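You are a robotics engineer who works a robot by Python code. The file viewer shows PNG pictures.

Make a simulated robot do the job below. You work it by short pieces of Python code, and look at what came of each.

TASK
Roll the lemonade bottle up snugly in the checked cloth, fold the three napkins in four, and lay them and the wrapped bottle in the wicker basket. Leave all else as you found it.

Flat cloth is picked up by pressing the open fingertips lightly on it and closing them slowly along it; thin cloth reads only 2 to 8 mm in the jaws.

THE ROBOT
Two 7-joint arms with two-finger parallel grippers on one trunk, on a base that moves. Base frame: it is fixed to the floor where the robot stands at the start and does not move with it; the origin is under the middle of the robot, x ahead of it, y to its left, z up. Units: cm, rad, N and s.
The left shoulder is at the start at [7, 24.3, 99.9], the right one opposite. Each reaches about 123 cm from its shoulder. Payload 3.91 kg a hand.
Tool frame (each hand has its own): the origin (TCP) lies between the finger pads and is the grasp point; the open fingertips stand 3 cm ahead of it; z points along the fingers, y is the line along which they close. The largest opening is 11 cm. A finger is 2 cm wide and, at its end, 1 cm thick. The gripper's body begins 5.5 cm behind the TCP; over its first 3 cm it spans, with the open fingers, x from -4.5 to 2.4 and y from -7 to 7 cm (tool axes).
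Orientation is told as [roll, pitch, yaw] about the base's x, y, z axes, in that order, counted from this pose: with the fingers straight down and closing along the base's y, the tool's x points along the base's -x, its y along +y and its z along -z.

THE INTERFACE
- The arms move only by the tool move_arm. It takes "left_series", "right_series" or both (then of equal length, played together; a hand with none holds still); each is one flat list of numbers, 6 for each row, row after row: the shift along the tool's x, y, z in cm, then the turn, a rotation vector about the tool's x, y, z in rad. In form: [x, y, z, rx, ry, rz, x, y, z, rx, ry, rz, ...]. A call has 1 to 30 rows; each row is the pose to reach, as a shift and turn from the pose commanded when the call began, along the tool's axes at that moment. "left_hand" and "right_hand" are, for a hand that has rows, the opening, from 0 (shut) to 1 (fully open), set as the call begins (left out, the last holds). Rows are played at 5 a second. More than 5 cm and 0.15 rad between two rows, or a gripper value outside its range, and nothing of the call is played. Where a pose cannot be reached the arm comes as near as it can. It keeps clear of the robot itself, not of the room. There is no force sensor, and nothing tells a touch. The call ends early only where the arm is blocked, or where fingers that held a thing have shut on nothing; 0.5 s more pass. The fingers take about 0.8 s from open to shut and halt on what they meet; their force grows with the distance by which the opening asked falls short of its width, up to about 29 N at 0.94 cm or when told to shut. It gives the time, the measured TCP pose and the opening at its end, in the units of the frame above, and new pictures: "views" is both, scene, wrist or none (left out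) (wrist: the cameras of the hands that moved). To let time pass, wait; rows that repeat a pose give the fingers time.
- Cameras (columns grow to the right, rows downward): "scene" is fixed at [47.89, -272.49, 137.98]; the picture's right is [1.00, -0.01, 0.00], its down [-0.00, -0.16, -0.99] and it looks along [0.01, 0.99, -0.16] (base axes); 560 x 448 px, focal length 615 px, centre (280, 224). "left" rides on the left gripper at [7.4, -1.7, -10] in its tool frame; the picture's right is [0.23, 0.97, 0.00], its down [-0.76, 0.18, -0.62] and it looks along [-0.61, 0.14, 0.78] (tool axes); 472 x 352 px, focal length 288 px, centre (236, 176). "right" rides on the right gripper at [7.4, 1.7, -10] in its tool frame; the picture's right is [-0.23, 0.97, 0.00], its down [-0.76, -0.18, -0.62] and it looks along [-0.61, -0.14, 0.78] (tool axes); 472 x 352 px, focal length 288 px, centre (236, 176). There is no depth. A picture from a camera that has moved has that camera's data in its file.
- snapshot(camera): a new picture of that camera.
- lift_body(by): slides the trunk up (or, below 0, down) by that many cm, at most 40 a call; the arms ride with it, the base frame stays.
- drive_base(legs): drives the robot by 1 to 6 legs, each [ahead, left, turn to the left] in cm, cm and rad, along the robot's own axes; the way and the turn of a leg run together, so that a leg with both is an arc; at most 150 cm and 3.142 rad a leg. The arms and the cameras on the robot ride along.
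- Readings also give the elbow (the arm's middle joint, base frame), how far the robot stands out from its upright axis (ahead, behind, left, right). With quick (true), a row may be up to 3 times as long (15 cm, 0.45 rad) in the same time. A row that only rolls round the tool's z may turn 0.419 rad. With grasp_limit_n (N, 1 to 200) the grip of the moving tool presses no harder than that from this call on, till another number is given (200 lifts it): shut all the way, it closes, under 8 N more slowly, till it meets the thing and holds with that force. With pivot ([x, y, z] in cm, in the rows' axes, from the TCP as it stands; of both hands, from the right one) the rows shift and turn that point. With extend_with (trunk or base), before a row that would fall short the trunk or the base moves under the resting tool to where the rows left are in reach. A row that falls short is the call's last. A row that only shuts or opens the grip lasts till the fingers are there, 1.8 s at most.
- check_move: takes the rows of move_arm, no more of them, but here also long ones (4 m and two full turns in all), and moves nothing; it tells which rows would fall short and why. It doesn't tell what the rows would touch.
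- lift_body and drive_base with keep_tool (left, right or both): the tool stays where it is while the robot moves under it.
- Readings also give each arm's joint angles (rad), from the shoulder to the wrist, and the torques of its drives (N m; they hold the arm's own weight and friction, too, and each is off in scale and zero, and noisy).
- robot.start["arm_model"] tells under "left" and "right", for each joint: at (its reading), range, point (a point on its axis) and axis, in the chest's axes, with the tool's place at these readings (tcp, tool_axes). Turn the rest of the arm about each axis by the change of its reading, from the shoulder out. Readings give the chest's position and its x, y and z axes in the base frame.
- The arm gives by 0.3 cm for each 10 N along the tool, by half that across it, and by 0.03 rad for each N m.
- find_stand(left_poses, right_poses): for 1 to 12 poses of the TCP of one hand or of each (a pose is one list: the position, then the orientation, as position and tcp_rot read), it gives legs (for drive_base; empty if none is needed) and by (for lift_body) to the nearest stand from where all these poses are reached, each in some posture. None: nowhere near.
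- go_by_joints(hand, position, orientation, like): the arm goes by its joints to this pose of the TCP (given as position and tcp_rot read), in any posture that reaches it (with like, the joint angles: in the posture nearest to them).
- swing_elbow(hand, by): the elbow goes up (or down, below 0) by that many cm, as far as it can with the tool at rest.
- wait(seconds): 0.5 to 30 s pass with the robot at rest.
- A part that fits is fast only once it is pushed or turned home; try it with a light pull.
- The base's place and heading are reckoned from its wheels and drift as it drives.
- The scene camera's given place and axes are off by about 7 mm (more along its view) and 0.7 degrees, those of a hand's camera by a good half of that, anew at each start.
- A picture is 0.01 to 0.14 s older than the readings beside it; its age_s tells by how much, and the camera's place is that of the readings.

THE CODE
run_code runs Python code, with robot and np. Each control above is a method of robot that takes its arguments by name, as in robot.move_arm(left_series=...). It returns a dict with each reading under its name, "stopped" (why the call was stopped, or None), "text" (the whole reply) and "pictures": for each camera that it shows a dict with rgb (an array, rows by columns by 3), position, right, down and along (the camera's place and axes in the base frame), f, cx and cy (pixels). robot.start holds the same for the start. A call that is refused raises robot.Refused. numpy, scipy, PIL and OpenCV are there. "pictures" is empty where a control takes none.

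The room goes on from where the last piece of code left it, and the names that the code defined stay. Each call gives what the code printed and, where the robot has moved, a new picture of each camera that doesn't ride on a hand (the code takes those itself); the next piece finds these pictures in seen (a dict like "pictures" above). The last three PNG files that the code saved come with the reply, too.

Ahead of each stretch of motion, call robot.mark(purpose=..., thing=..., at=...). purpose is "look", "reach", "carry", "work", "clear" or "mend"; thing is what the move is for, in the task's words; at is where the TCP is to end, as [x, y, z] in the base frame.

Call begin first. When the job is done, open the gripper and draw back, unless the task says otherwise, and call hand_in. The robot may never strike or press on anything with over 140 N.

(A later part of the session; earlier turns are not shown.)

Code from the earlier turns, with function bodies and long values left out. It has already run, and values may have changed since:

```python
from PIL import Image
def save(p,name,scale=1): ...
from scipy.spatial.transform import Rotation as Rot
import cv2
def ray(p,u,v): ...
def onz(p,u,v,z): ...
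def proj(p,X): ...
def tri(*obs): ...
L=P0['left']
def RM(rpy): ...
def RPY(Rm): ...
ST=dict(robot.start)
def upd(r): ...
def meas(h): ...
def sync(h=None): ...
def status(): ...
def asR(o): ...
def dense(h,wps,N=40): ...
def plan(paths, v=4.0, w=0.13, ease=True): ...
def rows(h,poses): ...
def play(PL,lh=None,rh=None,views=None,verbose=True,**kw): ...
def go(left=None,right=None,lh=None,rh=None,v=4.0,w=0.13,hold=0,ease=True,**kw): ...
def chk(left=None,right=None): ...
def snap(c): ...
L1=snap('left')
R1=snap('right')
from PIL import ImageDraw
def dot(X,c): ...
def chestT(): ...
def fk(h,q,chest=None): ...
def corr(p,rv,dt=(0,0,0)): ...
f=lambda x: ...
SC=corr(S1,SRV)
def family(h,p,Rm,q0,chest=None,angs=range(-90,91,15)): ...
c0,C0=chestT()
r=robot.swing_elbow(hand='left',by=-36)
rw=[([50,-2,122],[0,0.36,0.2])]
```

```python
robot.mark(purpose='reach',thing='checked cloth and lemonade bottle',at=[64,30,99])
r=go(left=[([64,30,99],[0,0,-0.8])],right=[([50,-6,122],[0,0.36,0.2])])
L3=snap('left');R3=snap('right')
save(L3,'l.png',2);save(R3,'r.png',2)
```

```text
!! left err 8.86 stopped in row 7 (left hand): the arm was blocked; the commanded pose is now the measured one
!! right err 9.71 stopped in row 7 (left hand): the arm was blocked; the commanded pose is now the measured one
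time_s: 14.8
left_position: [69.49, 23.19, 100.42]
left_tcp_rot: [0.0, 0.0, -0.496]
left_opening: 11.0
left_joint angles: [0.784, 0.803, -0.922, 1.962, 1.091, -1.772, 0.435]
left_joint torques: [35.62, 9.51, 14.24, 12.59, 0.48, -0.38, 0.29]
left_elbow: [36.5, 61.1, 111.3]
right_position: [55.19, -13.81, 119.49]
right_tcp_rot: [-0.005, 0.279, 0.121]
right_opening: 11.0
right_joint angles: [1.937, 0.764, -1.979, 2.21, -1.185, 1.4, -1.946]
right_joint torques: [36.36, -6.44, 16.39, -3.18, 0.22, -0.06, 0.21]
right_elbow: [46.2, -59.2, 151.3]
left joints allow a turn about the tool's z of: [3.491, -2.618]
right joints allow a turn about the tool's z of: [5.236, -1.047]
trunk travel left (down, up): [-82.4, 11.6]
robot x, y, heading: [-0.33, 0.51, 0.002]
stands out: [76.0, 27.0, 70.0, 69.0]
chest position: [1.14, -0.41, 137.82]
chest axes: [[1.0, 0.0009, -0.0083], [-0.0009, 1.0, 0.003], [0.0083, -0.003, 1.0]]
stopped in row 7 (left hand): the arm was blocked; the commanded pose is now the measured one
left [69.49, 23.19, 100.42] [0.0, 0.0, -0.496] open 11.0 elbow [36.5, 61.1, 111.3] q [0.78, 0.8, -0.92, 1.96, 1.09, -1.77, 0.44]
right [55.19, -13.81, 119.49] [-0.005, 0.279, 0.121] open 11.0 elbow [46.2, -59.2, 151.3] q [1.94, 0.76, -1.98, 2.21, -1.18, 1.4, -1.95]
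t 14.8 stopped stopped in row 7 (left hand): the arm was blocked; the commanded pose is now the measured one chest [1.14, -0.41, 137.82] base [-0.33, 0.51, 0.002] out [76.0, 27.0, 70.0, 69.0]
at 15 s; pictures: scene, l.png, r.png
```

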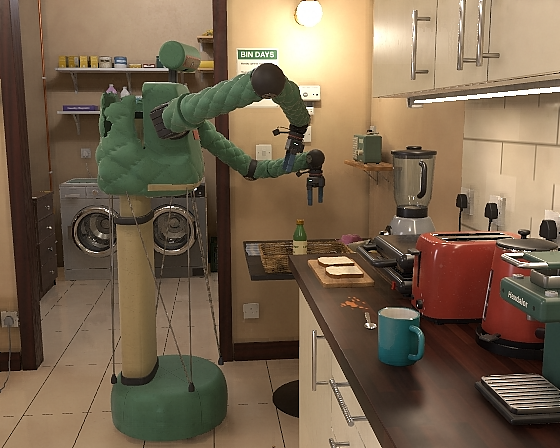

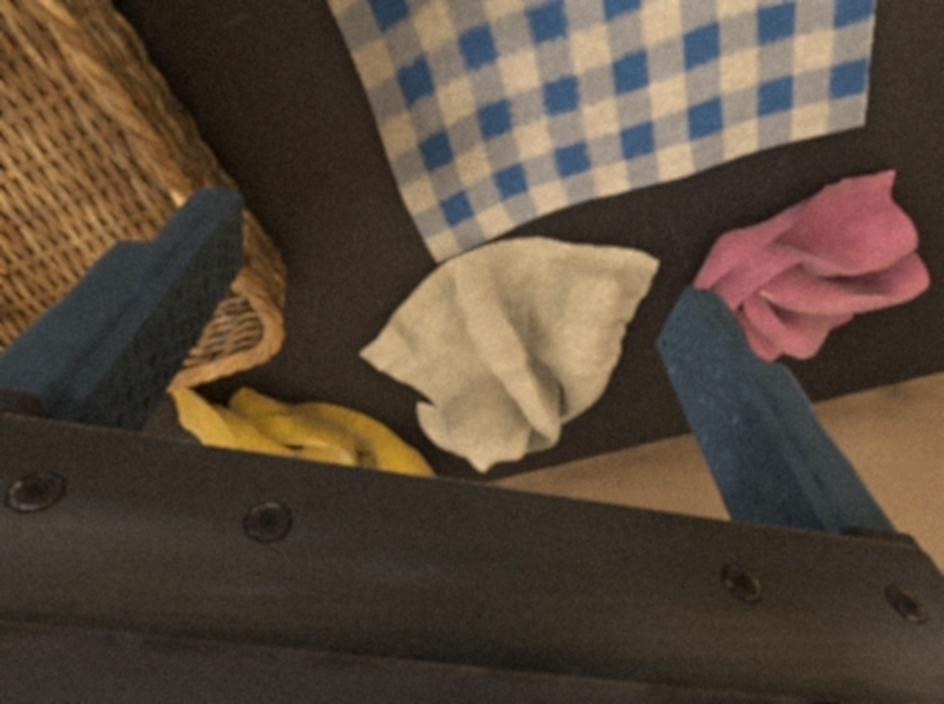

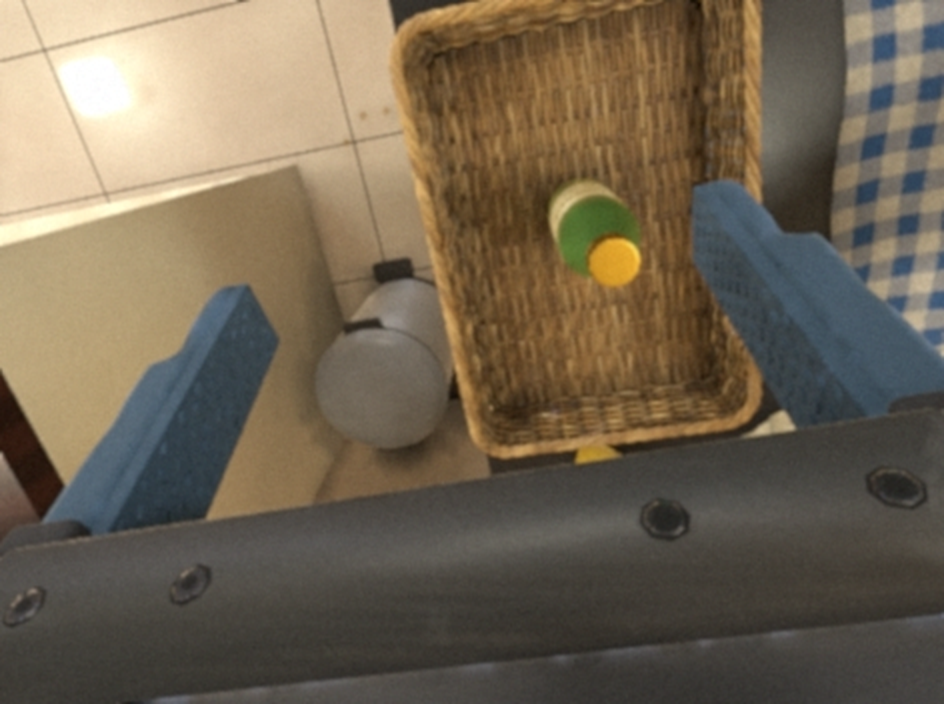

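```python
def shoulder(h,bx,by,hd,zs):
    s=24.3 if h=='left' else -24.3
    return np.array([bx+7.4*np.cos(hd)-s*np.sin(hd),by+7.4*np.sin(hd)+s*np.cos(hd),zs])
UA=54.0;FA=51.5
for h in['left','right']:
    pts=fk(h,ST[h+'_joint angles'])[2];print(np.linalg.norm(pts[3]-pts[1]),np.linalg.norm(pts[5]-pts[3]))
def elbows(h,sh,w,angs=np.arange(-60,46,7.5)):
    d=np.linalg.norm(w-sh)
    if d>=UA+FA: return d,np.array([(sh+w)/2])
    ax=(w-sh)/d;a=(UA**2-FA**2+d*d)/(2*d);rad=np.sqrt(max(UA**2-a*a,0))
    up=np.array([0,0,1.])-ax*ax[2];up/=np.linalg.norm(up);out=np.cross(up,ax)*(1 if h=='left' else -1)
    A=np.radians(angs)[:,None]
    return d,sh+ax*a+rad*(np.cos(A)*out+np.sin(A)*up)
def wallgap(E):
    E=np.atleast_2d(E);yw=66.0+0.085*(E[:,0]-20)   # includes the door frame
    dx=np.maximum(0,12-E[:,0])
    return (np.sqrt(dx**2+np.maximum(yw-E[:,1],0)**2)-8.5).min()
def cntgap(E):
    E=np.atleast_2d(E);g=[]
    for lo,hi in[([52,-300,0],[120,-54,92]),([68,-300,0],[120,-58,108]),([82,-300,0],[120,-58,300])]:
        g.append(np.linalg.norm(np.maximum(0,np.maximum(np.array(lo)-E,E-np.array(hi))),axis=1).min()-8.5)
    return min(g)
LW=[[x,y,z] for x in(38,55,76) for y in(28,46) for z in(96,120)]
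RW=[[x,y,z] for x in(40,55,76) for y in(14,34) for z in(96,120)]+[[50,-8,100],[70,-8,100],[58,-4,120],[88,20,96],[90,-3,96]]
res=[]
for bx in range(-10,16,5):
 for by in range(-40,1,5):
  for hd in np.radians([0,10,20,30,40,50]):
   for zs in(115,125,138):
    sl=shoulder('left',bx,by,hd,zs);sr=shoulder('right',bx,by,hd,zs)
    el=[elbows('left',sl,np.array(w,float)) for w in LW];er=[elbows('right',sr,np.array(w,float),np.arange(-10,31,10)) for w in RW]
    g=min(wallgap(e[1]) for e in el);g2=min(cntgap(e[1]) for e in er)
    dl=[e[0] for e in el];dr=[e[0] for e in er]
    tab=38.7-0.085*(max(by,-22)+22)-bx if by>-22 else np.hypot(38.7-bx,by+22)
    sc=min(g,g2,101-max(dl)+3,101-max(dr)+3,min(dl+dr)-42,tab-27)
    res.append((round(sc,1),bx,by,round(np.degrees(hd)),zs,round(g,1),round(g2,1),round(max(dl)),round(max(dr)),round(min(dl)),round(min(dr)),round(np.linalg.norm(sl-[88,42,96])),round(np.linalg.norm(sr-[88,42,96]))))
res.sort(reverse=True)
for r_ in res[:25]: print([float(x) for x in r_])
print('cap',tri((R3,307,130),(SC,299.7,219.3)),tri((R3,307,130),(R1,441,-8)))
print(tri((L,237,106),(L1,189,163),(L3,220,131)),tri((L,430,132),(L1,329,176),(L3,432,63)),tri((L,171,133),(L1,140,184),(L3,180,177)),tri((L,330,151),(L1,264,195),(L3,329,130)))
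```

```text
54.21226695720913 50.06290590905821
54.20132079197869 50.06151586309923
[0.2, -5.0, -20.0, 20.0, 125.0, 0.2, 0.5, 96.0, 103.0, 50.0, 57.0, 105.0, 117.0]
[0.1, -5.0, -15.0, 40.0, 125.0, 0.3, 0.1, 103.0, 91.0, 57.0, 47.0, 112.0, 105.0]
[-0.6, -10.0, -15.0, 30.0, 125.0, -0.6, 4.0, 103.0, 99.0, 57.0, 54.0, 112.0, 113.0]
[-0.7, -10.0, -20.0, 30.0, 125.0, 3.8, 3.0, 105.0, 102.0, 59.0, 57.0, 114.0, 116.0]
[-0.8, -5.0, -20.0, 30.0, 138.0, 1.9, 3.3, 105.0, 104.0, 57.0, 58.0, 114.0, 117.0]
[-0.9, 0.0, -20.0, 30.0, 138.0, 0.5, -0.9, 101.0, 101.0, 53.0, 55.0, 109.0, 113.0]
[-1.0, -10.0, -20.0, 20.0, 115.0, 1.5, -1.0, 98.0, 104.0, 55.0, 57.0, 108.0, 118.0]
[-1.1, 0.0, -20.0, 20.0, 138.0, -1.1, 0.9, 97.0, 105.0, 49.0, 59.0, 105.0, 118.0]
[-1.1, -10.0, -25.0, 30.0, 115.0, 8.2, -1.1, 104.0, 104.0, 61.0, 56.0, 114.0, 117.0]
[-1.2, -5.0, -20.0, 10.0, 115.0, -0.8, -1.0, 90.0, 105.0, 46.0, 58.0, 99.0, 119.0]
[-1.3, -5.0, -20.0, 20.0, 115.0, 0.0, -1.3, 94.0, 101.0, 50.0, 53.0, 103.0, 115.0]
[-1.3, -10.0, -20.0, 30.0, 115.0, 3.8, -1.3, 102.0, 100.0, 59.0, 53.0, 112.0, 114.0]
[-1.4, -5.0, -10.0, 50.0, 125.0, -0.5, 3.6, 105.0, 85.0, 59.0, 41.0, 115.0, 98.0]
[-1.5, -10.0, -15.0, 30.0, 115.0, -0.6, -1.5, 100.0, 97.0, 57.0, 50.0, 110.0, 110.0]
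[-1.6, 0.0, -15.0, 40.0, 138.0, -1.6, 1.1, 103.0, 93.0, 55.0, 48.0, 112.0, 106.0]
[-1.6, -5.0, -20.0, 30.0, 125.0, 2.0, -1.6, 100.0, 99.0, 54.0, 53.0, 109.0, 113.0]
[-1.7, 0.0, -20.0, 10.0, 125.0, -1.7, -1.3, 88.0, 104.0, 42.0, 58.0, 97.0, 118.0]
[-1.7, -10.0, -10.0, 40.0, 115.0, -1.7, -0.9, 103.0, 90.0, 60.0, 44.0, 113.0, 103.0]
[-1.7, -10.0, -15.0, 40.0, 115.0, 2.5, -1.7, 105.0, 93.0, 61.0, 46.0, 115.0, 106.0]
[-1.8, 0.0, -20.0, 40.0, 138.0, 2.9, -1.8, 105.0, 97.0, 57.0, 51.0, 113.0, 109.0]
[-1.8, -10.0, -10.0, 40.0, 125.0, -1.8, 4.7, 105.0, 93.0, 60.0, 48.0, 115.0, 105.0]
[-2.3, 5.0, -20.0, 10.0, 138.0, -2.3, -0.9, 90.0, 106.0, 42.0, 59.0, 97.0, 118.0]
[-2.3, -10.0, -5.0, 50.0, 115.0, -2.0, 0.5, 106.0, 85.0, 63.0, 40.0, 116.0, 96.0]
[-2.5, 5.0, -15.0, 50.0, 138.0, -0.1, -2.5, 103.0, 87.0, 55.0, 41.0, 111.0, 99.0]
[-2.5, 0.0, -25.0, 30.0, 138.0, 5.1, -2.5, 103.0, 104.0, 55.0, 58.0, 111.0, 117.0]
cap (array([60.06, -6.87, 94.59]), [array([-0.1, -1.2]), array([ 0.3, -0.1])]) (array([60.88, -6.51, 92.93]), [array([0.7, 1.7]), array([-1.1, -2.4])])
(array([81.57, 17.48, 74.15]), [array([-0.4,  0.5]), array([ 0.3, -0.8]), array([0.1, 0.5])]) (array([77.72, 42.78, 77.57]), [array([ 0.5, -0.5]), array([3. , 0.7]), array([-6. ,  1.9])]) (array([87.12,  9.29, 75.21]), [array([0.3, 0.4]), array([-0.4, -0.6]), array([0.3, 0.2])]) (array([84.8 , 32.35, 75.32]), [array([-0.1,  0. ]), array([-0.2, -0.7]), array([0.7, 0.7])])
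at 15 s; pictures: none, as the robot has not moved
```

```python
r=robot.wait(seconds=0.5) if False else None
status()
robot.mark(purpose='mend',thing='a stand with the left elbow clear of the wall',at=[46,38,100])
th=0.61;disp=np.array([2.3,-12.5]);c,s=np.cos(-th/2),np.sin(-th/2)
al=np.array([[c,-s],[s,c]])@disp/(np.sin(th/2)/(th/2))
r=robot.drive_base(legs=[[0,-9,0],[float(al[0]),float(al[1]),th]]);upd(r);sync();status()
L4=snap('left');R4=snap('right')
save(L4,'l.png',2);save(R4,'r.png',2)
```

```text
left [69.49, 23.19, 100.42] [0.0, 0.0, -0.496] open 11.0 elbow [36.5, 61.1, 111.3] q [0.78, 0.8, -0.92, 1.96, 1.09, -1.77, 0.44]
right [55.19, -13.81, 119.49] [-0.005, 0.279, 0.121] open 11.0 elbow [46.2, -59.2, 151.3] q [1.94, 0.76, -1.98, 2.21, -1.18, 1.4, -1.95]
t 14.8 stopped stopped in row 7 (left hand): the arm was blocked; the commanded pose is now the measured one chest [1.14, -0.41, 137.82] base [-0.33, 0.51, 0.002] out [76.0, 27.0, 70.0, 69.0]
left [44.02, 38.9, 100.2] [-0.005, 0.0, 0.148] open 11.0 elbow [-4.9, 49.0, 111.3] q [0.78, 0.8, -0.92, 1.96, 1.09, -1.77, 0.44]
right [54.66, 0.73, 119.47] [-0.009, 0.279, 0.766] open 11.0 elbow [75.0, -41.4, 151.3] q [1.94, 0.77, -1.98, 2.21, -1.19, 1.4, -1.95]
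t 17.8 stopped None chest [3.38, -20.89, 137.79] base [2.46, -21.63, 0.646] out [76.0, 27.0, 71.0, 68.0]
at 18 s; pictures: scene, l.png, r.png
```

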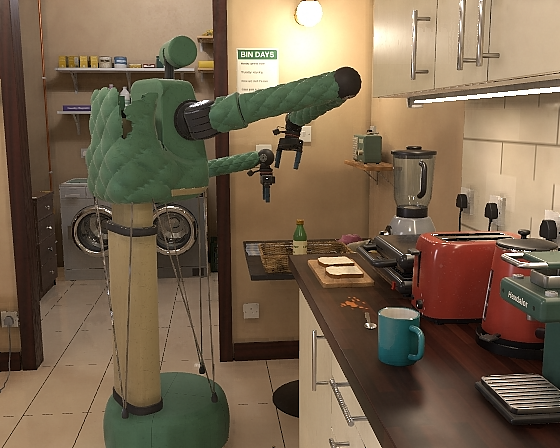

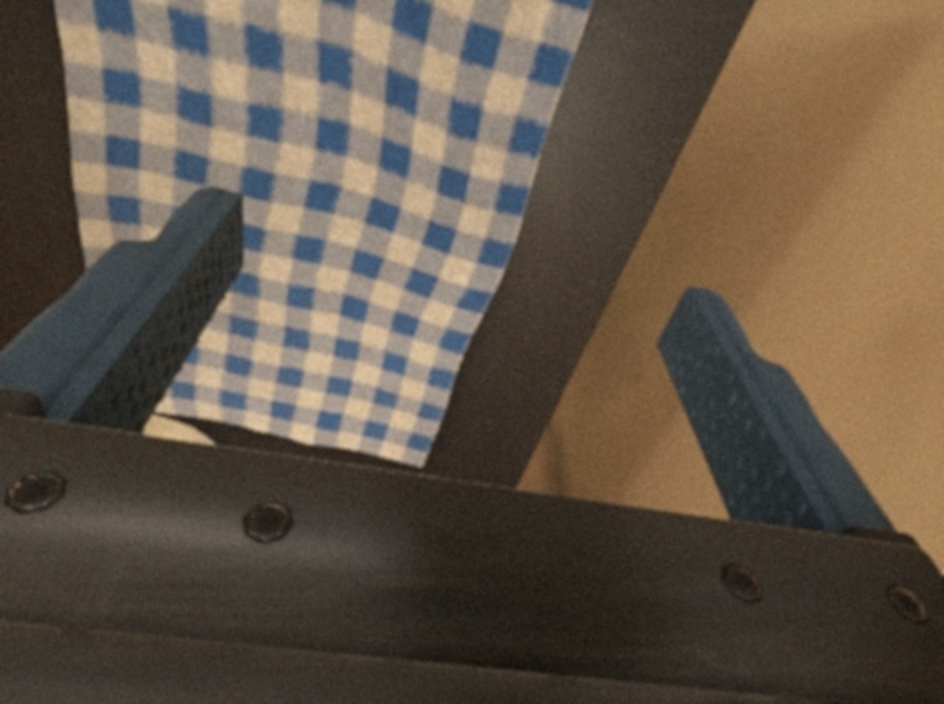

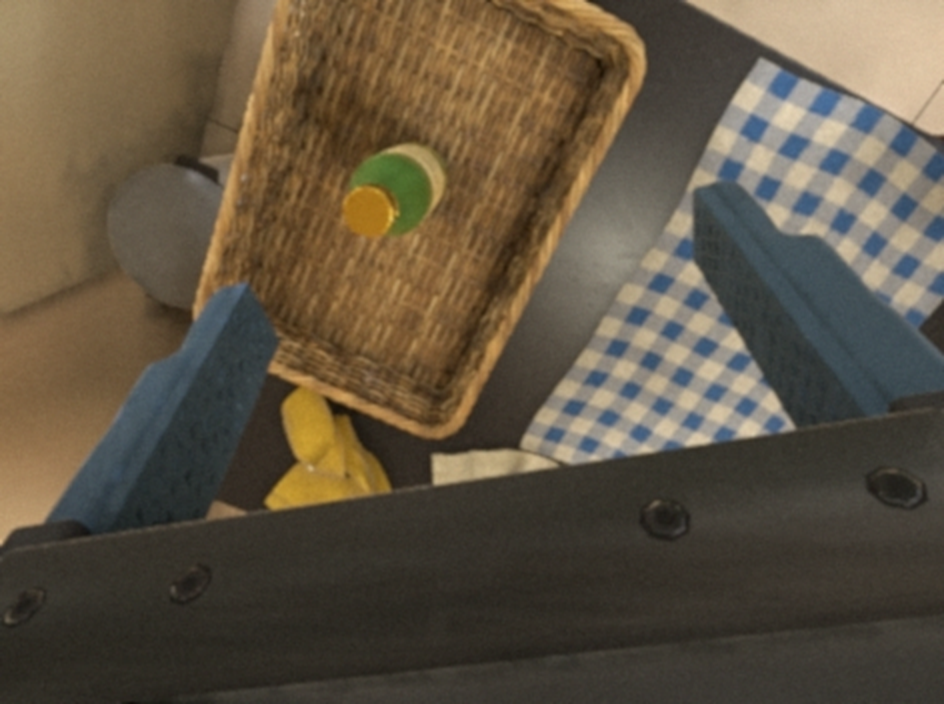

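```python
ZT=74.3
def ortho(p,z=None,xr=(25,110),yr=(-28,62),s=8,grid=10):
    z=ZT if z is None else z
    H=int((xr[1]-xr[0])*s);W=int((yr[1]-yr[0])*s)
    X=xr[1]-(np.arange(H)+.5)/s;Y=yr[1]-(np.arange(W)+.5)/s
    G=np.stack(list(np.meshgrid(X,Y,indexing='ij'))+[np.full((H,W),z)],-1)
    uv=(proj(p,G)-0.5).astype(np.float32)
    back=((G-np.array(p['position']))@np.array(p['along']))<0
    im=cv2.remap(np.ascontiguousarray(p['rgb']).astype(np.uint8),uv[...,0],uv[...,1],cv2.INTER_CUBIC);im[back]=0
    im=Image.fromarray(im)
    if grid:
        d=ImageDraw.Draw(im,'RGBA')
        for x in range(int(np.ceil(xr[0]/grid)*grid),int(xr[1])+1,grid):
            v=(xr[1]-x)*s;d.line((0,v,W,v),fill=(0,255,255,70));d.text((2,v-11),'x%d'%x,fill=(0,255,255))
        for y in range(int(np.ceil(yr[0]/grid)*grid),int(yr[1])+1,grid):
            u=(yr[1]-y)*s;d.line((u,0,u,H),fill=(0,255,255,70));d.text((u+2,2),'y%d'%y,fill=(0,255,255))
    return im
def hcat(*ims):
    o=Image.new('RGB',(sum(i.width for i in ims),max(i.height for i in ims)));x=0
    for i in ims:o.paste(i,(x,0));x+=i.width
    return o
hcat(ortho(L4),ortho(R4)).save('a.png');hcat(ortho(L1),ortho(R3)).save('b.png');hcat(ortho(L3),ortho(L)).save('c.png')
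print('cap',tri((R4,184.5,106),(R3,307,130)),tri((R4,184.5,106),(SC,299.7,219.3)))
```

```text
cap (array([61.53, -6.12, 89.78]), [array([ 0.2, -0.4]), array([0. , 0.4])]) (array([60.15, -5.53, 94.39]), [array([ 0.7, -1.2]), array([ 0.4, -0.1])])
at 18 s; pictures: a.png, b.png, c.png
```

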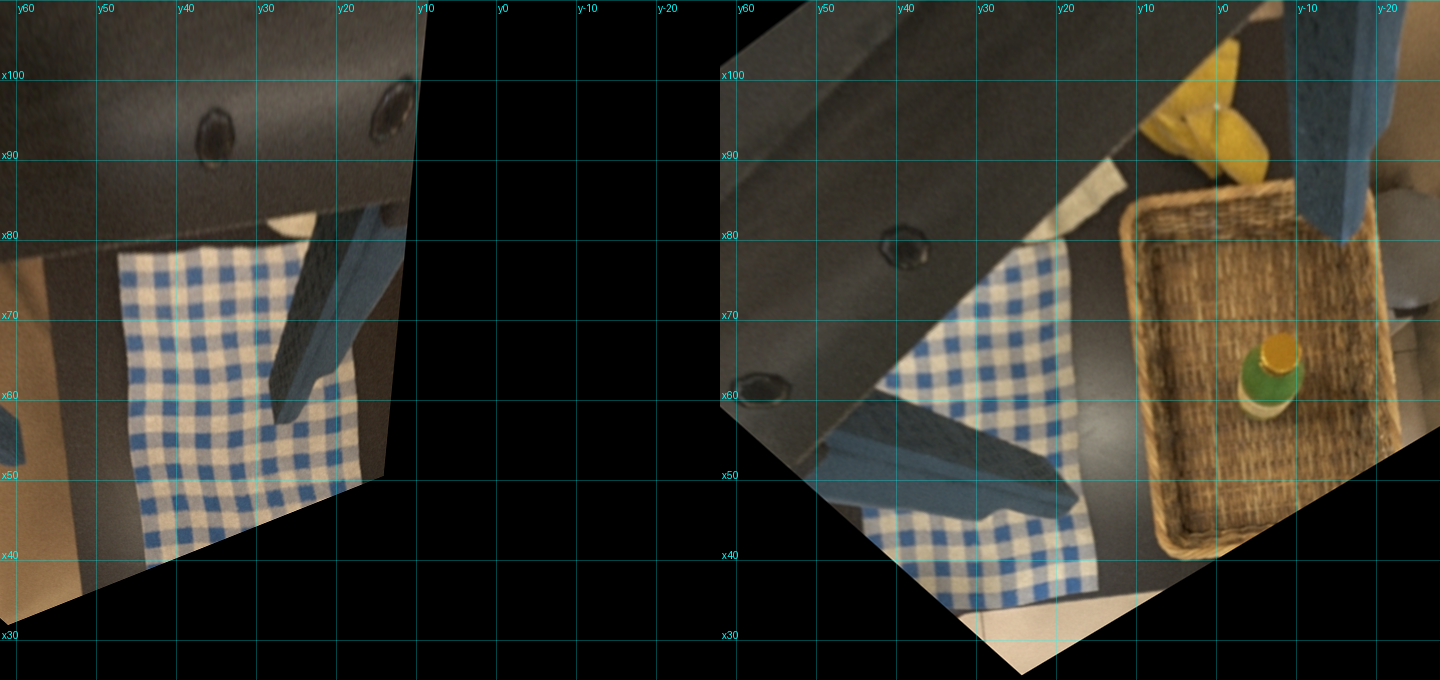

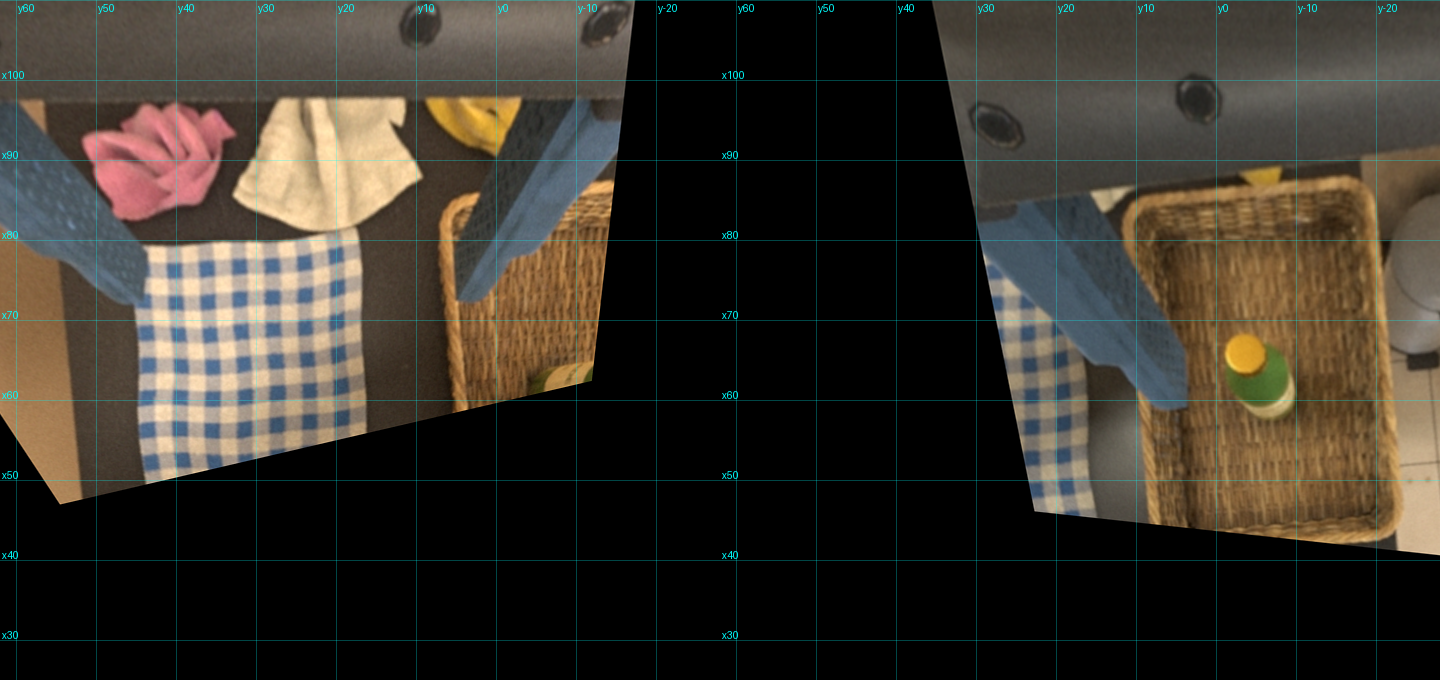

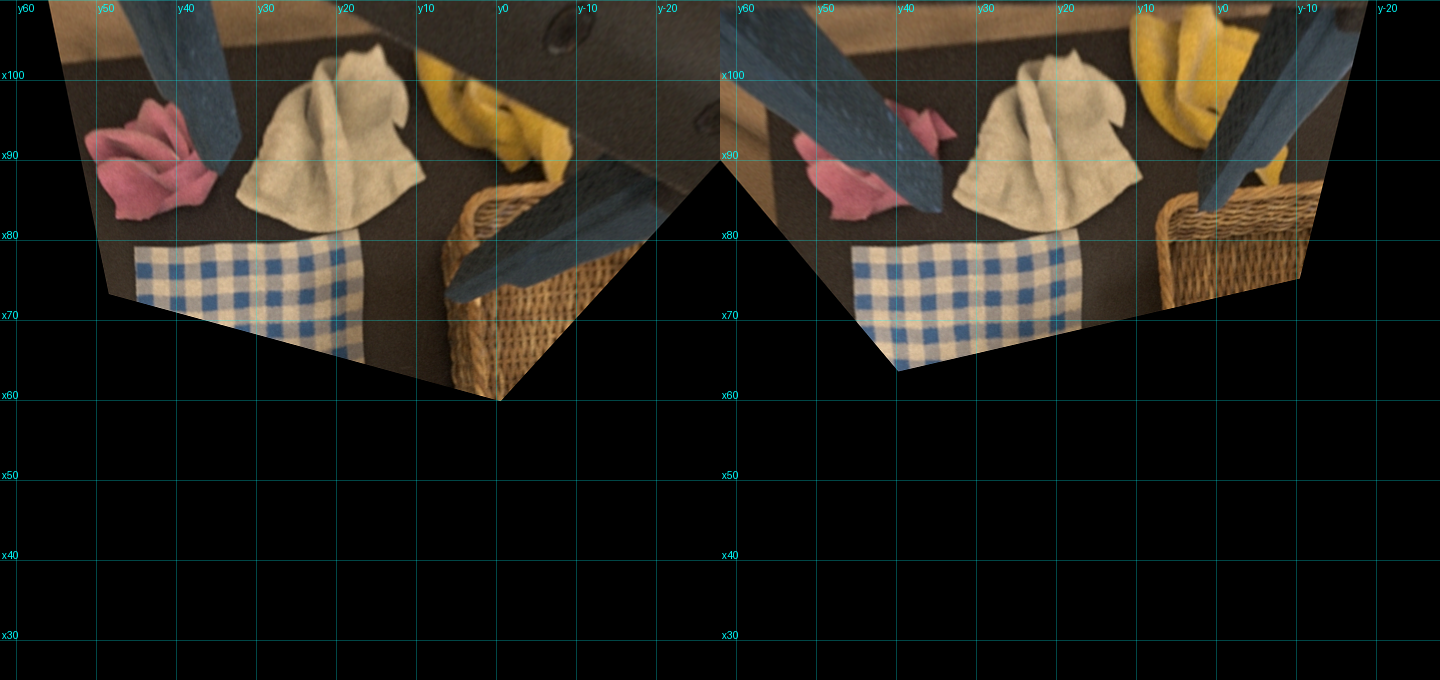

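```python
def side(az,tilt):
    az,t=np.radians(az),np.radians(tilt)
    z=np.array([np.cos(az)*np.cos(t),np.sin(az)*np.cos(t),-np.sin(t)]);x=np.array([np.cos(az)*np.sin(t),np.sin(az)*np.sin(t),np.cos(t)])
    return np.stack([x,np.cross(z,x),z],1)
def swivel(h,q):
    pts=fk(h,q)[2];sh=pts[1];ax=pts[5]-sh;ax/=np.linalg.norm(ax)
    up=np.array([0,0,1.])-ax*ax[2];up/=np.linalg.norm(up);out=np.cross(up,ax)*(1 if h=='left' else -1)
    e=pts[3]-sh;return np.degrees(np.arctan2(e@up,e@out))
print('swivel',swivel('right',ST['right_joint angles']),swivel('left',ST['left_joint angles']))
B=np.array([60.5,-5.9,84.3]);RG=side(55,25)
pre=B-RG[:,2]*17+[0,0,8]
qs=np.array(ST['right_joint angles'])
for nm,p,Rm in[('pre',pre,RG),('grasp',B-RG[:,2],RG)]:
  for q0 in([1.5,1,-2,2.1,0.4,-0.7,1.2],[1.5,1,-2,2.1,-2.6,0.7,-1.9]):
    for r_ in family('right',p,Rm,np.array(q0),angs=[10,25]): print(nm,r_[0],float(r_[1]),r_[2],r_[3])
def down(yaw,tilt=0,roll=0):
    # fingers down, yawed; tilt>0 leans the body to the camera's side (about tool y); roll about tool x
    return RM([0,0,yaw])@Rot.from_rotvec([0,-tilt,0]).as_matrix()@Rot.from_rotvec([roll,0,0]).as_matrix()
Rp=down(np.pi/2+0.07,np.radians(25));print(Rp.round(2))
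for r_ in family('right',np.array([50,29,78.5]),Rp,np.array([1.5,0.5,-2,1.5,2,-1.2,0]),angs=[0,10,25]): print('place',r_[0],float(r_[1]),r_[2],r_[3])
im=Image.fromarray(R4['rgb']).crop((150,50,250,140)).resize((1000,900),Image.LANCZOS);d=ImageDraw.Draw(im)
for z,rr in[(74.9,3),(87,3),(94.4,1.5)]:
    a=np.linspace(0,6.283,60);uv=(proj(R4,np.c_[B[0]+rr*np.cos(a),B[1]+rr*np.sin(a),a*0+z])-[150,50])*10
    d.line([tuple(x) for x in uv],fill='red')
im.save('a.png')
```

```text
swivel 17.29522522567164 -25.28203777274854
pre 10 3.0 [-0.31, 1.31, -0.68, 2.51, -0.71, -0.77, -1.55] [52.0, -79.0, 122.0]
pre 25 3.0 [0.79, 1.39, -1.87, 2.51, -0.82, -0.95, -1.31] [61.0, -73.0, 128.0]
pre 10 51.9 [1.48, 0.73, -2.57, 2.51, -2.86, 2.01, -3.0] [76.0, -39.0, 131.0]
pre 25 47.2 [1.51, 0.65, -2.57, 2.51, -2.86, 2.01, -3.0] [77.0, -35.0, 132.0]
grasp 10 0.0 [0.74, 1.08, -1.72, 2.17, -0.67, -0.92, -1.34] [66.0, -62.0, 117.0]
grasp 25 0.0 [1.14, 1.0, -2.21, 2.17, -0.68, -1.07, -1.12] [72.0, -55.0, 123.0]
grasp 10 45.9 [1.38, 0.5, -2.57, 2.25, -2.86, 1.97, -3.0] [75.0, -28.0, 126.0]
grasp 25 41.5 [1.41, 0.45, -2.57, 2.24, -2.86, 1.95, -3.0] [75.0, -25.0, 127.0]
[[ 0.06 -1.   -0.03]
 [-0.9  -0.07  0.42]
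 [-0.42  0.   -0.91]]
place 0 0.0 [1.14, 0.36, -1.84, 1.64, 0.86, -0.82, 0.56] [70.0, -21.0, 115.0]
place 10 0.0 [1.26, 0.32, -2.01, 1.64, 0.89, -0.71, 0.68] [71.0, -18.0, 120.0]
place 25 0.0 [1.42, 0.22, -2.24, 1.64, 0.89, -0.56, 0.89] [70.0, -12.0, 128.0]
at 18 s; pictures: a.png
```

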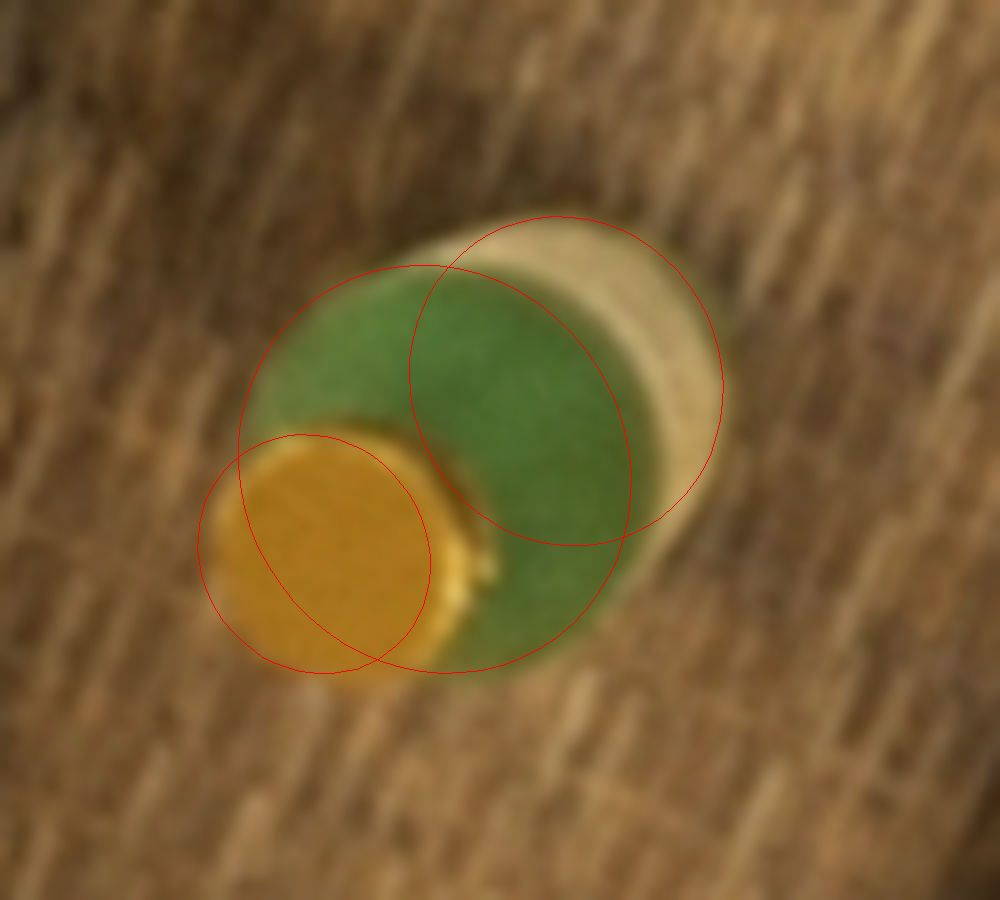

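```python
B=np.array([60.5,-5.75,84.3])
pre=B-RG[:,2]*10+[0,0,5]
qs=np.array(ST['right_joint angles'])
f_=family('right',pre,RG,np.array([0.9,1.1,-1.9,2.2,-0.7,-1,-1.3]),angs=[15]);print(pre,f_)
qt=np.array(f_[0][2])
for s in np.linspace(0,1,11):
    p,Rt,pts=fk('right',qs+(qt-qs)*s)
    tips=[p+Rt@np.array([0,k*6,3]) for k in(-1,1)]
    print(round(s,1),p.round(0),'tips',[t.round(0).tolist() for t in tips],'wrist',pts[5].round(0),'elbow',pts[3].round(0))
print(RPY(RG))
```

```text
[ 55.30163209 -13.17403877  93.52618262] [(15, np.float64(0.0), [0.7, 1.26, -1.71, 2.42, -0.67, -0.97, -1.41], [63.0, -69.0, 122.0])]
0.0 [ 54.   0. 120.] tips [[58.0, -5.0, 117.0], [49.0, 4.0, 117.0]] wrist [ 57.   4. 138.] elbow [ 75. -41. 151.]
0.1 [ 50.   2. 116.] tips [[52.0, -3.0, 112.0], [46.0, 6.0, 115.0]] wrist [ 58.   2. 133.] elbow [ 76. -43. 146.]
0.2 [ 47.   3. 113.] tips [[47.0, -2.0, 108.0], [43.0, 9.0, 113.0]] wrist [ 58.  -0. 128.] elbow [ 76. -45. 141.]
0.3 [ 45.   4. 111.] tips [[43.0, 0.0, 106.0], [43.0, 10.0, 112.0]] wrist [ 58.  -3. 123.] elbow [ 76. -47. 137.]
0.4 [ 44.   5. 110.] tips [[40.0, 2.0, 105.0], [44.0, 12.0, 112.0]] wrist [ 57.  -6. 119.] elbow [ 75. -50. 133.]
0.5 [ 45.   5. 108.] tips [[39.0, 3.0, 104.0], [46.0, 11.0, 110.0]] wrist [ 56.  -9. 115.] elbow [ 74. -53. 129.]
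0.6 [ 46.   4. 106.] tips [[40.0, 4.0, 103.0], [50.0, 10.0, 108.0]] wrist [ 54. -12. 111.] elbow [ 72. -57. 126.]
0.7 [ 49.   2. 104.] tips [[43.0, 4.0, 101.0], [54.0, 7.0, 104.0]] wrist [ 52. -16. 108.] elbow [ 70. -60. 124.]
0.8 [ 51.  -1. 100.] tips [[46.0, 2.0, 99.0], [58.0, 1.0, 100.0]] wrist [ 50. -20. 105.] elbow [ 68. -63. 123.]
0.9 [54. -6. 97.] tips [[49.0, -2.0, 96.0], [60.0, -6.0, 96.0]] wrist [ 48. -23. 103.] elbow [ 65. -66. 122.]
1.0 [ 55. -13.  93.] tips [[52.0, -8.0, 92.0], [62.0, -14.0, 92.0]] wrist [ 45. -27. 101.] elbow [ 63. -69. 122.]
[ 0.          1.13446401 -2.18166156]
at 18 s; pictures: none, as the robot has not moved
```

```python
pre=np.array([57.8,-10.0,103.]);RG=side(58,25)
f_=family('right',pre,RG,np.array([0.9,1.1,-1.9,2.2,-0.7,-1,-1.3]),angs=[15]);print(pre,f_)
qt=np.array(f_[0][2]);mz=1e9
for s in np.linspace(0,1,11):
    p,Rt,pts=fk('right',qs+(qt-qs)*s)
    tips=[p+Rt@np.array([0,k*6,3]) for k in(-1,1)];mz=min(mz,tips[0][2],tips[1][2])
    print(round(s,1),p.round(0),'tips',[t.round(0).tolist() for t in tips],'wrist',pts[5].round(0),'elbow',pts[3].round(0))
if mz>99 and f_[0][1]<0.5:
    robot.mark(purpose='reach',thing='lemonade bottle',at=B.tolist())
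    r=robot.go_by_joints(hand='right',position=pre.tolist(),orientation=RPY(RG).tolist(),like=qt.tolist());upd(r);sync('right');status()
    R5=snap('right');im=Image.fromarray(R5['rgb']).resize((944,704),Image.LANCZOS);d=ImageDraw.Draw(im)
    for z,rr in[(74.9,3),(87,3),(94.4,1.5)]:
        a=np.linspace(0,6.283,60);uv=(proj(R5,np.c_[B[0]+rr*np.cos(a),B[1]+rr*np.sin(a),a*0+z]))*2
        d.line([tuple(x) for x in uv],fill='red')
    im.save('a.png')
```

```text
[ 57.8 -10.  103. ] [(15, np.float64(0.2), [1.18, 1.29, -1.98, 2.51, -0.43, -0.93, -1.46], [66.0, -67.0, 130.0])]
0.0 [ 54.   0. 120.] tips [[58.0, -5.0, 117.0], [49.0, 4.0, 117.0]] wrist [ 57.   4. 138.] elbow [ 75. -41. 151.]
0.1 [ 50.   1. 117.] tips [[52.0, -4.0, 113.0], [46.0, 6.0, 116.0]] wrist [ 58.   2. 134.] elbow [ 76. -43. 148.]
0.2 [ 47.   2. 115.] tips [[47.0, -3.0, 111.0], [44.0, 8.0, 115.0]] wrist [ 58.  -1. 131.] elbow [ 76. -46. 145.]
0.3 [ 45.   3. 115.] tips [[44.0, -1.0, 110.0], [43.0, 9.0, 116.0]] wrist [ 58.  -4. 127.] elbow [ 76. -48. 141.]
0.4 [ 45.   4. 114.] tips [[41.0, 1.0, 109.0], [44.0, 10.0, 116.0]] wrist [ 57.  -6. 124.] elbow [ 75. -51. 139.]
0.5 [ 45.   4. 114.] tips [[41.0, 2.0, 110.0], [47.0, 11.0, 115.0]] wrist [ 56.  -9. 121.] elbow [ 74. -54. 136.]
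0.6 [ 47.   4. 113.] tips [[42.0, 4.0, 109.0], [51.0, 10.0, 114.0]] wrist [ 55. -12. 118.] elbow [ 73. -56. 134.]
0.7 [ 50.   3. 111.] tips [[44.0, 4.0, 109.0], [55.0, 7.0, 112.0]] wrist [ 54. -15. 116.] elbow [ 72. -59. 132.]
0.8 [ 53.  -0. 109.] tips [[47.0, 3.0, 107.0], [59.0, 3.0, 109.0]] wrist [ 53. -18. 114.] elbow [ 70. -62. 131.]
0.9 [ 56.  -4. 106.] tips [[51.0, 0.0, 105.0], [62.0, -3.0, 105.0]] wrist [ 51. -21. 112.] elbow [ 68. -65. 130.]
1.0 [ 58. -10. 103.] tips [[54.0, -4.0, 101.0], [65.0, -11.0, 101.0]] wrist [ 49. -24. 111.] elbow [ 67. -67. 130.]
left [44.2, 38.72, 100.24] [-0.004, 0.002, 0.147] open 11.0 elbow [-4.7, 49.0, 111.2] q [0.78, 0.8, -0.92, 1.95, 1.09, -1.77, 0.43]
right [58.12, -9.99, 102.68] [-0.005, 1.138, -2.129] open 11.0 elbow [64.4, -69.7, 127.0] q [0.93, 1.31, -1.71, 2.52, -0.41, -0.91, -1.55]
t 22.2 stopped None chest [3.31, -21.25, 137.81] base [2.47, -21.62, 0.646] out [76.0, 27.0, 70.0, 84.0]
at 22 s; pictures: scene, a.png
```

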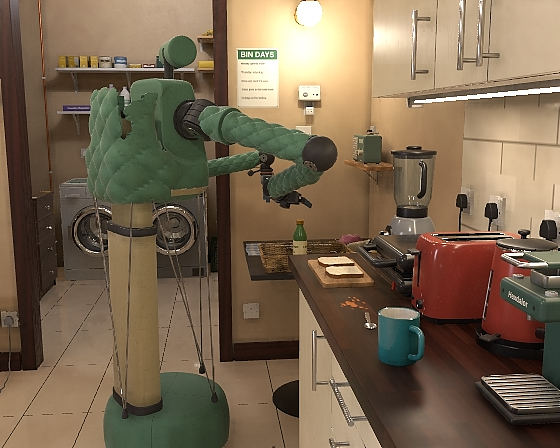

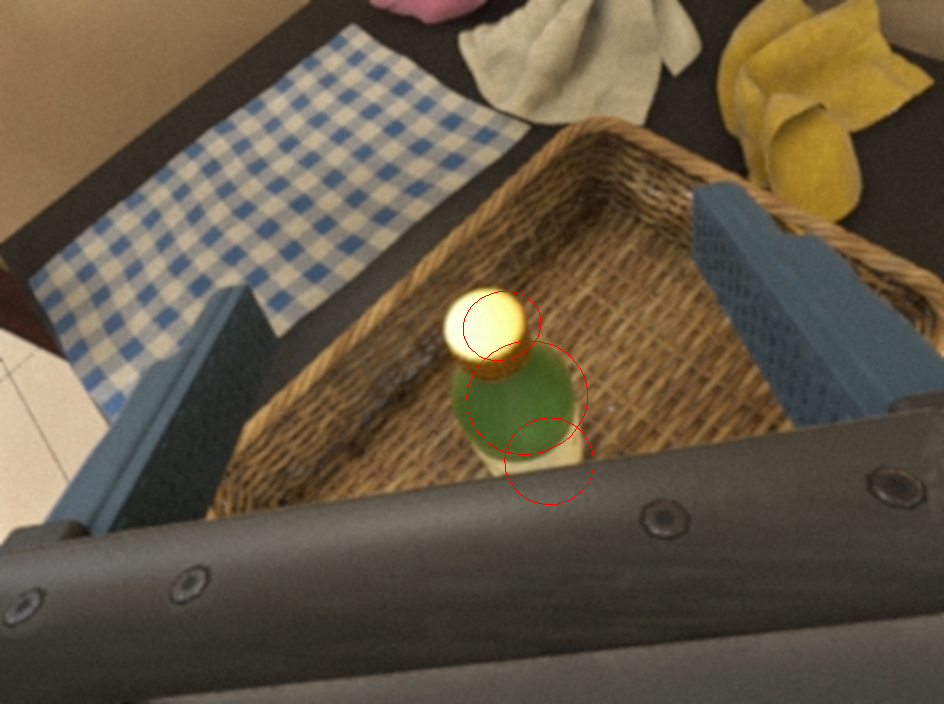

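```python
from scipy import ndimage as ndi
def squares(p,dbg=None):
    im=cv2.GaussianBlur(np.asarray(p['rgb']).astype(np.float32),(0,0),0.8)
    ratio=(im[...,2]+10)/(im[...,0]+10)
    o=np.asarray(ortho(p,grid=0,xr=(30,84),yr=(12,50),s=10)).astype(np.float32)
    o=cv2.GaussianBlur(o,(0,0),2)
    m=((o[...,2]+10)/(o[...,0]+10))>1.38
    lab,n=ndi.label(m);out=[]
    for i,sl in enumerate(ndi.find_objects(lab)):
        a=(lab[sl]==i+1);h,w=a.shape
        if 260<a.sum()<620 and 16<=h<=28 and 16<=w<=28:
            cy,cx=ndi.center_of_mass(a);X=np.array([84-(sl[0].start+cy+.5)/10,50-(sl[1].start+cx+.5)/10,ZT])
            uv=proj(p,X)
            if 12<uv[0]<460 and 12<uv[1]<215: out.append((X,uv))
    return out
VW={'L':L,'L1':L1,'L3':L3,'R3':R3,'L4':L4,'R4':R4,'R5':R5}
SQ={k:squares(p) for k,p in VW.items()};print({k:len(v) for k,v in SQ.items()})
import matplotlib
ims=[]
for k in['L4','R4','R5']:
    im=ortho(VW[k],grid=0,xr=(30,84),yr=(12,50),s=10);d=ImageDraw.Draw(im)
    for kk,c in[('L4','red'),('R4','lime'),('R5','yellow'),('L1','magenta')]:
        for X,_ in SQ[kk]:
            u=(50-X[1])*10;v=(84-X[0])*10;d.ellipse((u-2,v-2,u+2,v+2),fill=c)
    ims.append(im)
hcat(*ims).save('a.png')
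# nominal fingertip corners
NOM={'left':dict(position=np.array([7.4,-1.7,-10]),right=None)}
def camtool(p,h):
    P_,Rm=meas(h)
    return dict(p,position=Rm.T@(np.array(p['position'])-P_),right=Rm.T@p['right'],down=Rm.T@p['down'],along=Rm.T@p['along'])
L5=snap('left');CT={'left':camtool(L5,'left'),'right':camtool(R5,'right')}
ims=[]
for h,p in[('left',L5),('right',R5)]:
    print({k:np.round(CT[h][k],3) for k in['position','right','down','along']})
    im=Image.fromarray(p['rgb']).crop((60,70,420,220)).resize((1440,600),Image.LANCZOS);d=ImageDraw.Draw(im)
    for sg in(-1,1):
        c=[[1,sg*5.5,3],[-1,sg*5.5,3],[-1,sg*6.5,3],[1,sg*6.5,3],[1,sg*5.5,3],[1,sg*5.5,0],[-1,sg*5.5,0],[-1,sg*5.5,3]]
        uv=(proj(CT[h],np.array(c,float))-[60,70])*4;d.line([tuple(x) for x in uv],fill='red')
    im.save(h+'_f.png')
```

```text
{'L': 0, 'L1': 0, 'L3': 0, 'R3': 0, 'L4': 0, 'R4': 2, 'R5': 0}
Traceback (most recent call last):
  File "code17", line 18, in <module>
    import matplotlib
ModuleNotFoundError: No module named 'matplotlib'
at 22 s; pictures: none, as the robot has not moved
```

```python
def squares(p):
    o=np.asarray(ortho(p,grid=0,xr=(30,84),yr=(12,50),s=10)).astype(np.float32)
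    g=cv2.GaussianBlur(o[...,0],(0,0),2)
    # correlate with a dark square between light bands
    k=np.arange(-22,23);w=np.cos(2*np.pi*k/44.);T=-(w[:,None]+w[None,:]).astype(np.float32)
    c=cv2.matchTemplate(g,T,cv2.TM_CCOEFF_NORMED);c=cv2.GaussianBlur(c,(0,0),1)
    mx=(c==ndi.maximum_filter(c,15))&(c>0.86);out=[]
    for v,u in zip(*np.nonzero(mx)):
        if 0<v<c.shape[0]-1 and 0<u<c.shape[1]-1:
            dv=0.5*(c[v-1,u]-c[v+1,u])/(c[v-1,u]-2*c[v,u]+c[v+1,u]);du=0.5*(c[v,u-1]-c[v,u+1])/(c[v,u-1]-2*c[v,u]+c[v,u+1])
            X=np.array([84-(v+dv+22.5)/10,50-(u+du+22.5)/10,ZT]);out.append((X,proj(p,X)))
    return out
SQ={k:squares(p) for k,p in VW.items()};print({k:len(v) for k,v in SQ.items()})
ims=[]
for k in['L4','R4','R5']:
    im=ortho(VW[k],grid=0,xr=(30,84),yr=(12,50),s=10);d=ImageDraw.Draw(im)
    for kk,c in[('L4','red'),('R4','lime'),('R5','yellow'),('L1','magenta')]:
        for X,_ in SQ[kk]:
            u=(50-X[1])*10;v=(84-X[0])*10;d.ellipse((u-2,v-2,u+2,v+2),fill=c)
    ims.append(im)
hcat(*ims).save('a.png')
def camtool(p,h):
    P_,Rm=meas(h)
    return dict(p,position=Rm.T@(np.array(p['position'])-P_),right=Rm.T@p['right'],down=Rm.T@p['down'],along=Rm.T@p['along'])
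L5=snap('left');CT={'left':camtool(L5,'left'),'right':camtool(R5,'right')}
for h,p in[('left',L5),('right',R5)]:
    print({k:np.round(CT[h][k],3) for k in['position','right','down','along']})
    im=Image.fromarray(p['rgb']).crop((60,70,420,220)).resize((1440,600),Image.LANCZOS);d=ImageDraw.Draw(im)
    for sg in(-1,1):
        c=[[1,sg*5.5,3],[-1,sg*5.5,3],[-1,sg*6.5,3],[1,sg*6.5,3],[1,sg*5.5,3],[1,sg*5.5,0],[-1,sg*5.5,0],[-1,sg*5.5,3]]
        uv=(proj(CT[h],np.array(c,float))-[60,70])*4;d.line([tuple(x) for x in uv],fill='red')
    im.save(h+'_f.png')
```

```text
{'L': 15, 'L1': 36, 'L3': 11, 'R3': 8, 'L4': 30, 'R4': 26, 'R5': 52}
{'position': array([ 7.369, -1.742, -9.968]), 'right': array([ 0.227,  0.974, -0.   ]), 'down': array([-0.762,  0.178, -0.623]), 'along': array([-0.607,  0.142,  0.782])}
{'position': array([  7.389,   1.653, -10.004]), 'right': array([-0.227,  0.974, -0.   ]), 'down': array([-0.761, -0.178, -0.624]), 'along': array([-0.607, -0.142,  0.782])}
at 22 s; pictures: a.png, left_f.png, right_f.png
```

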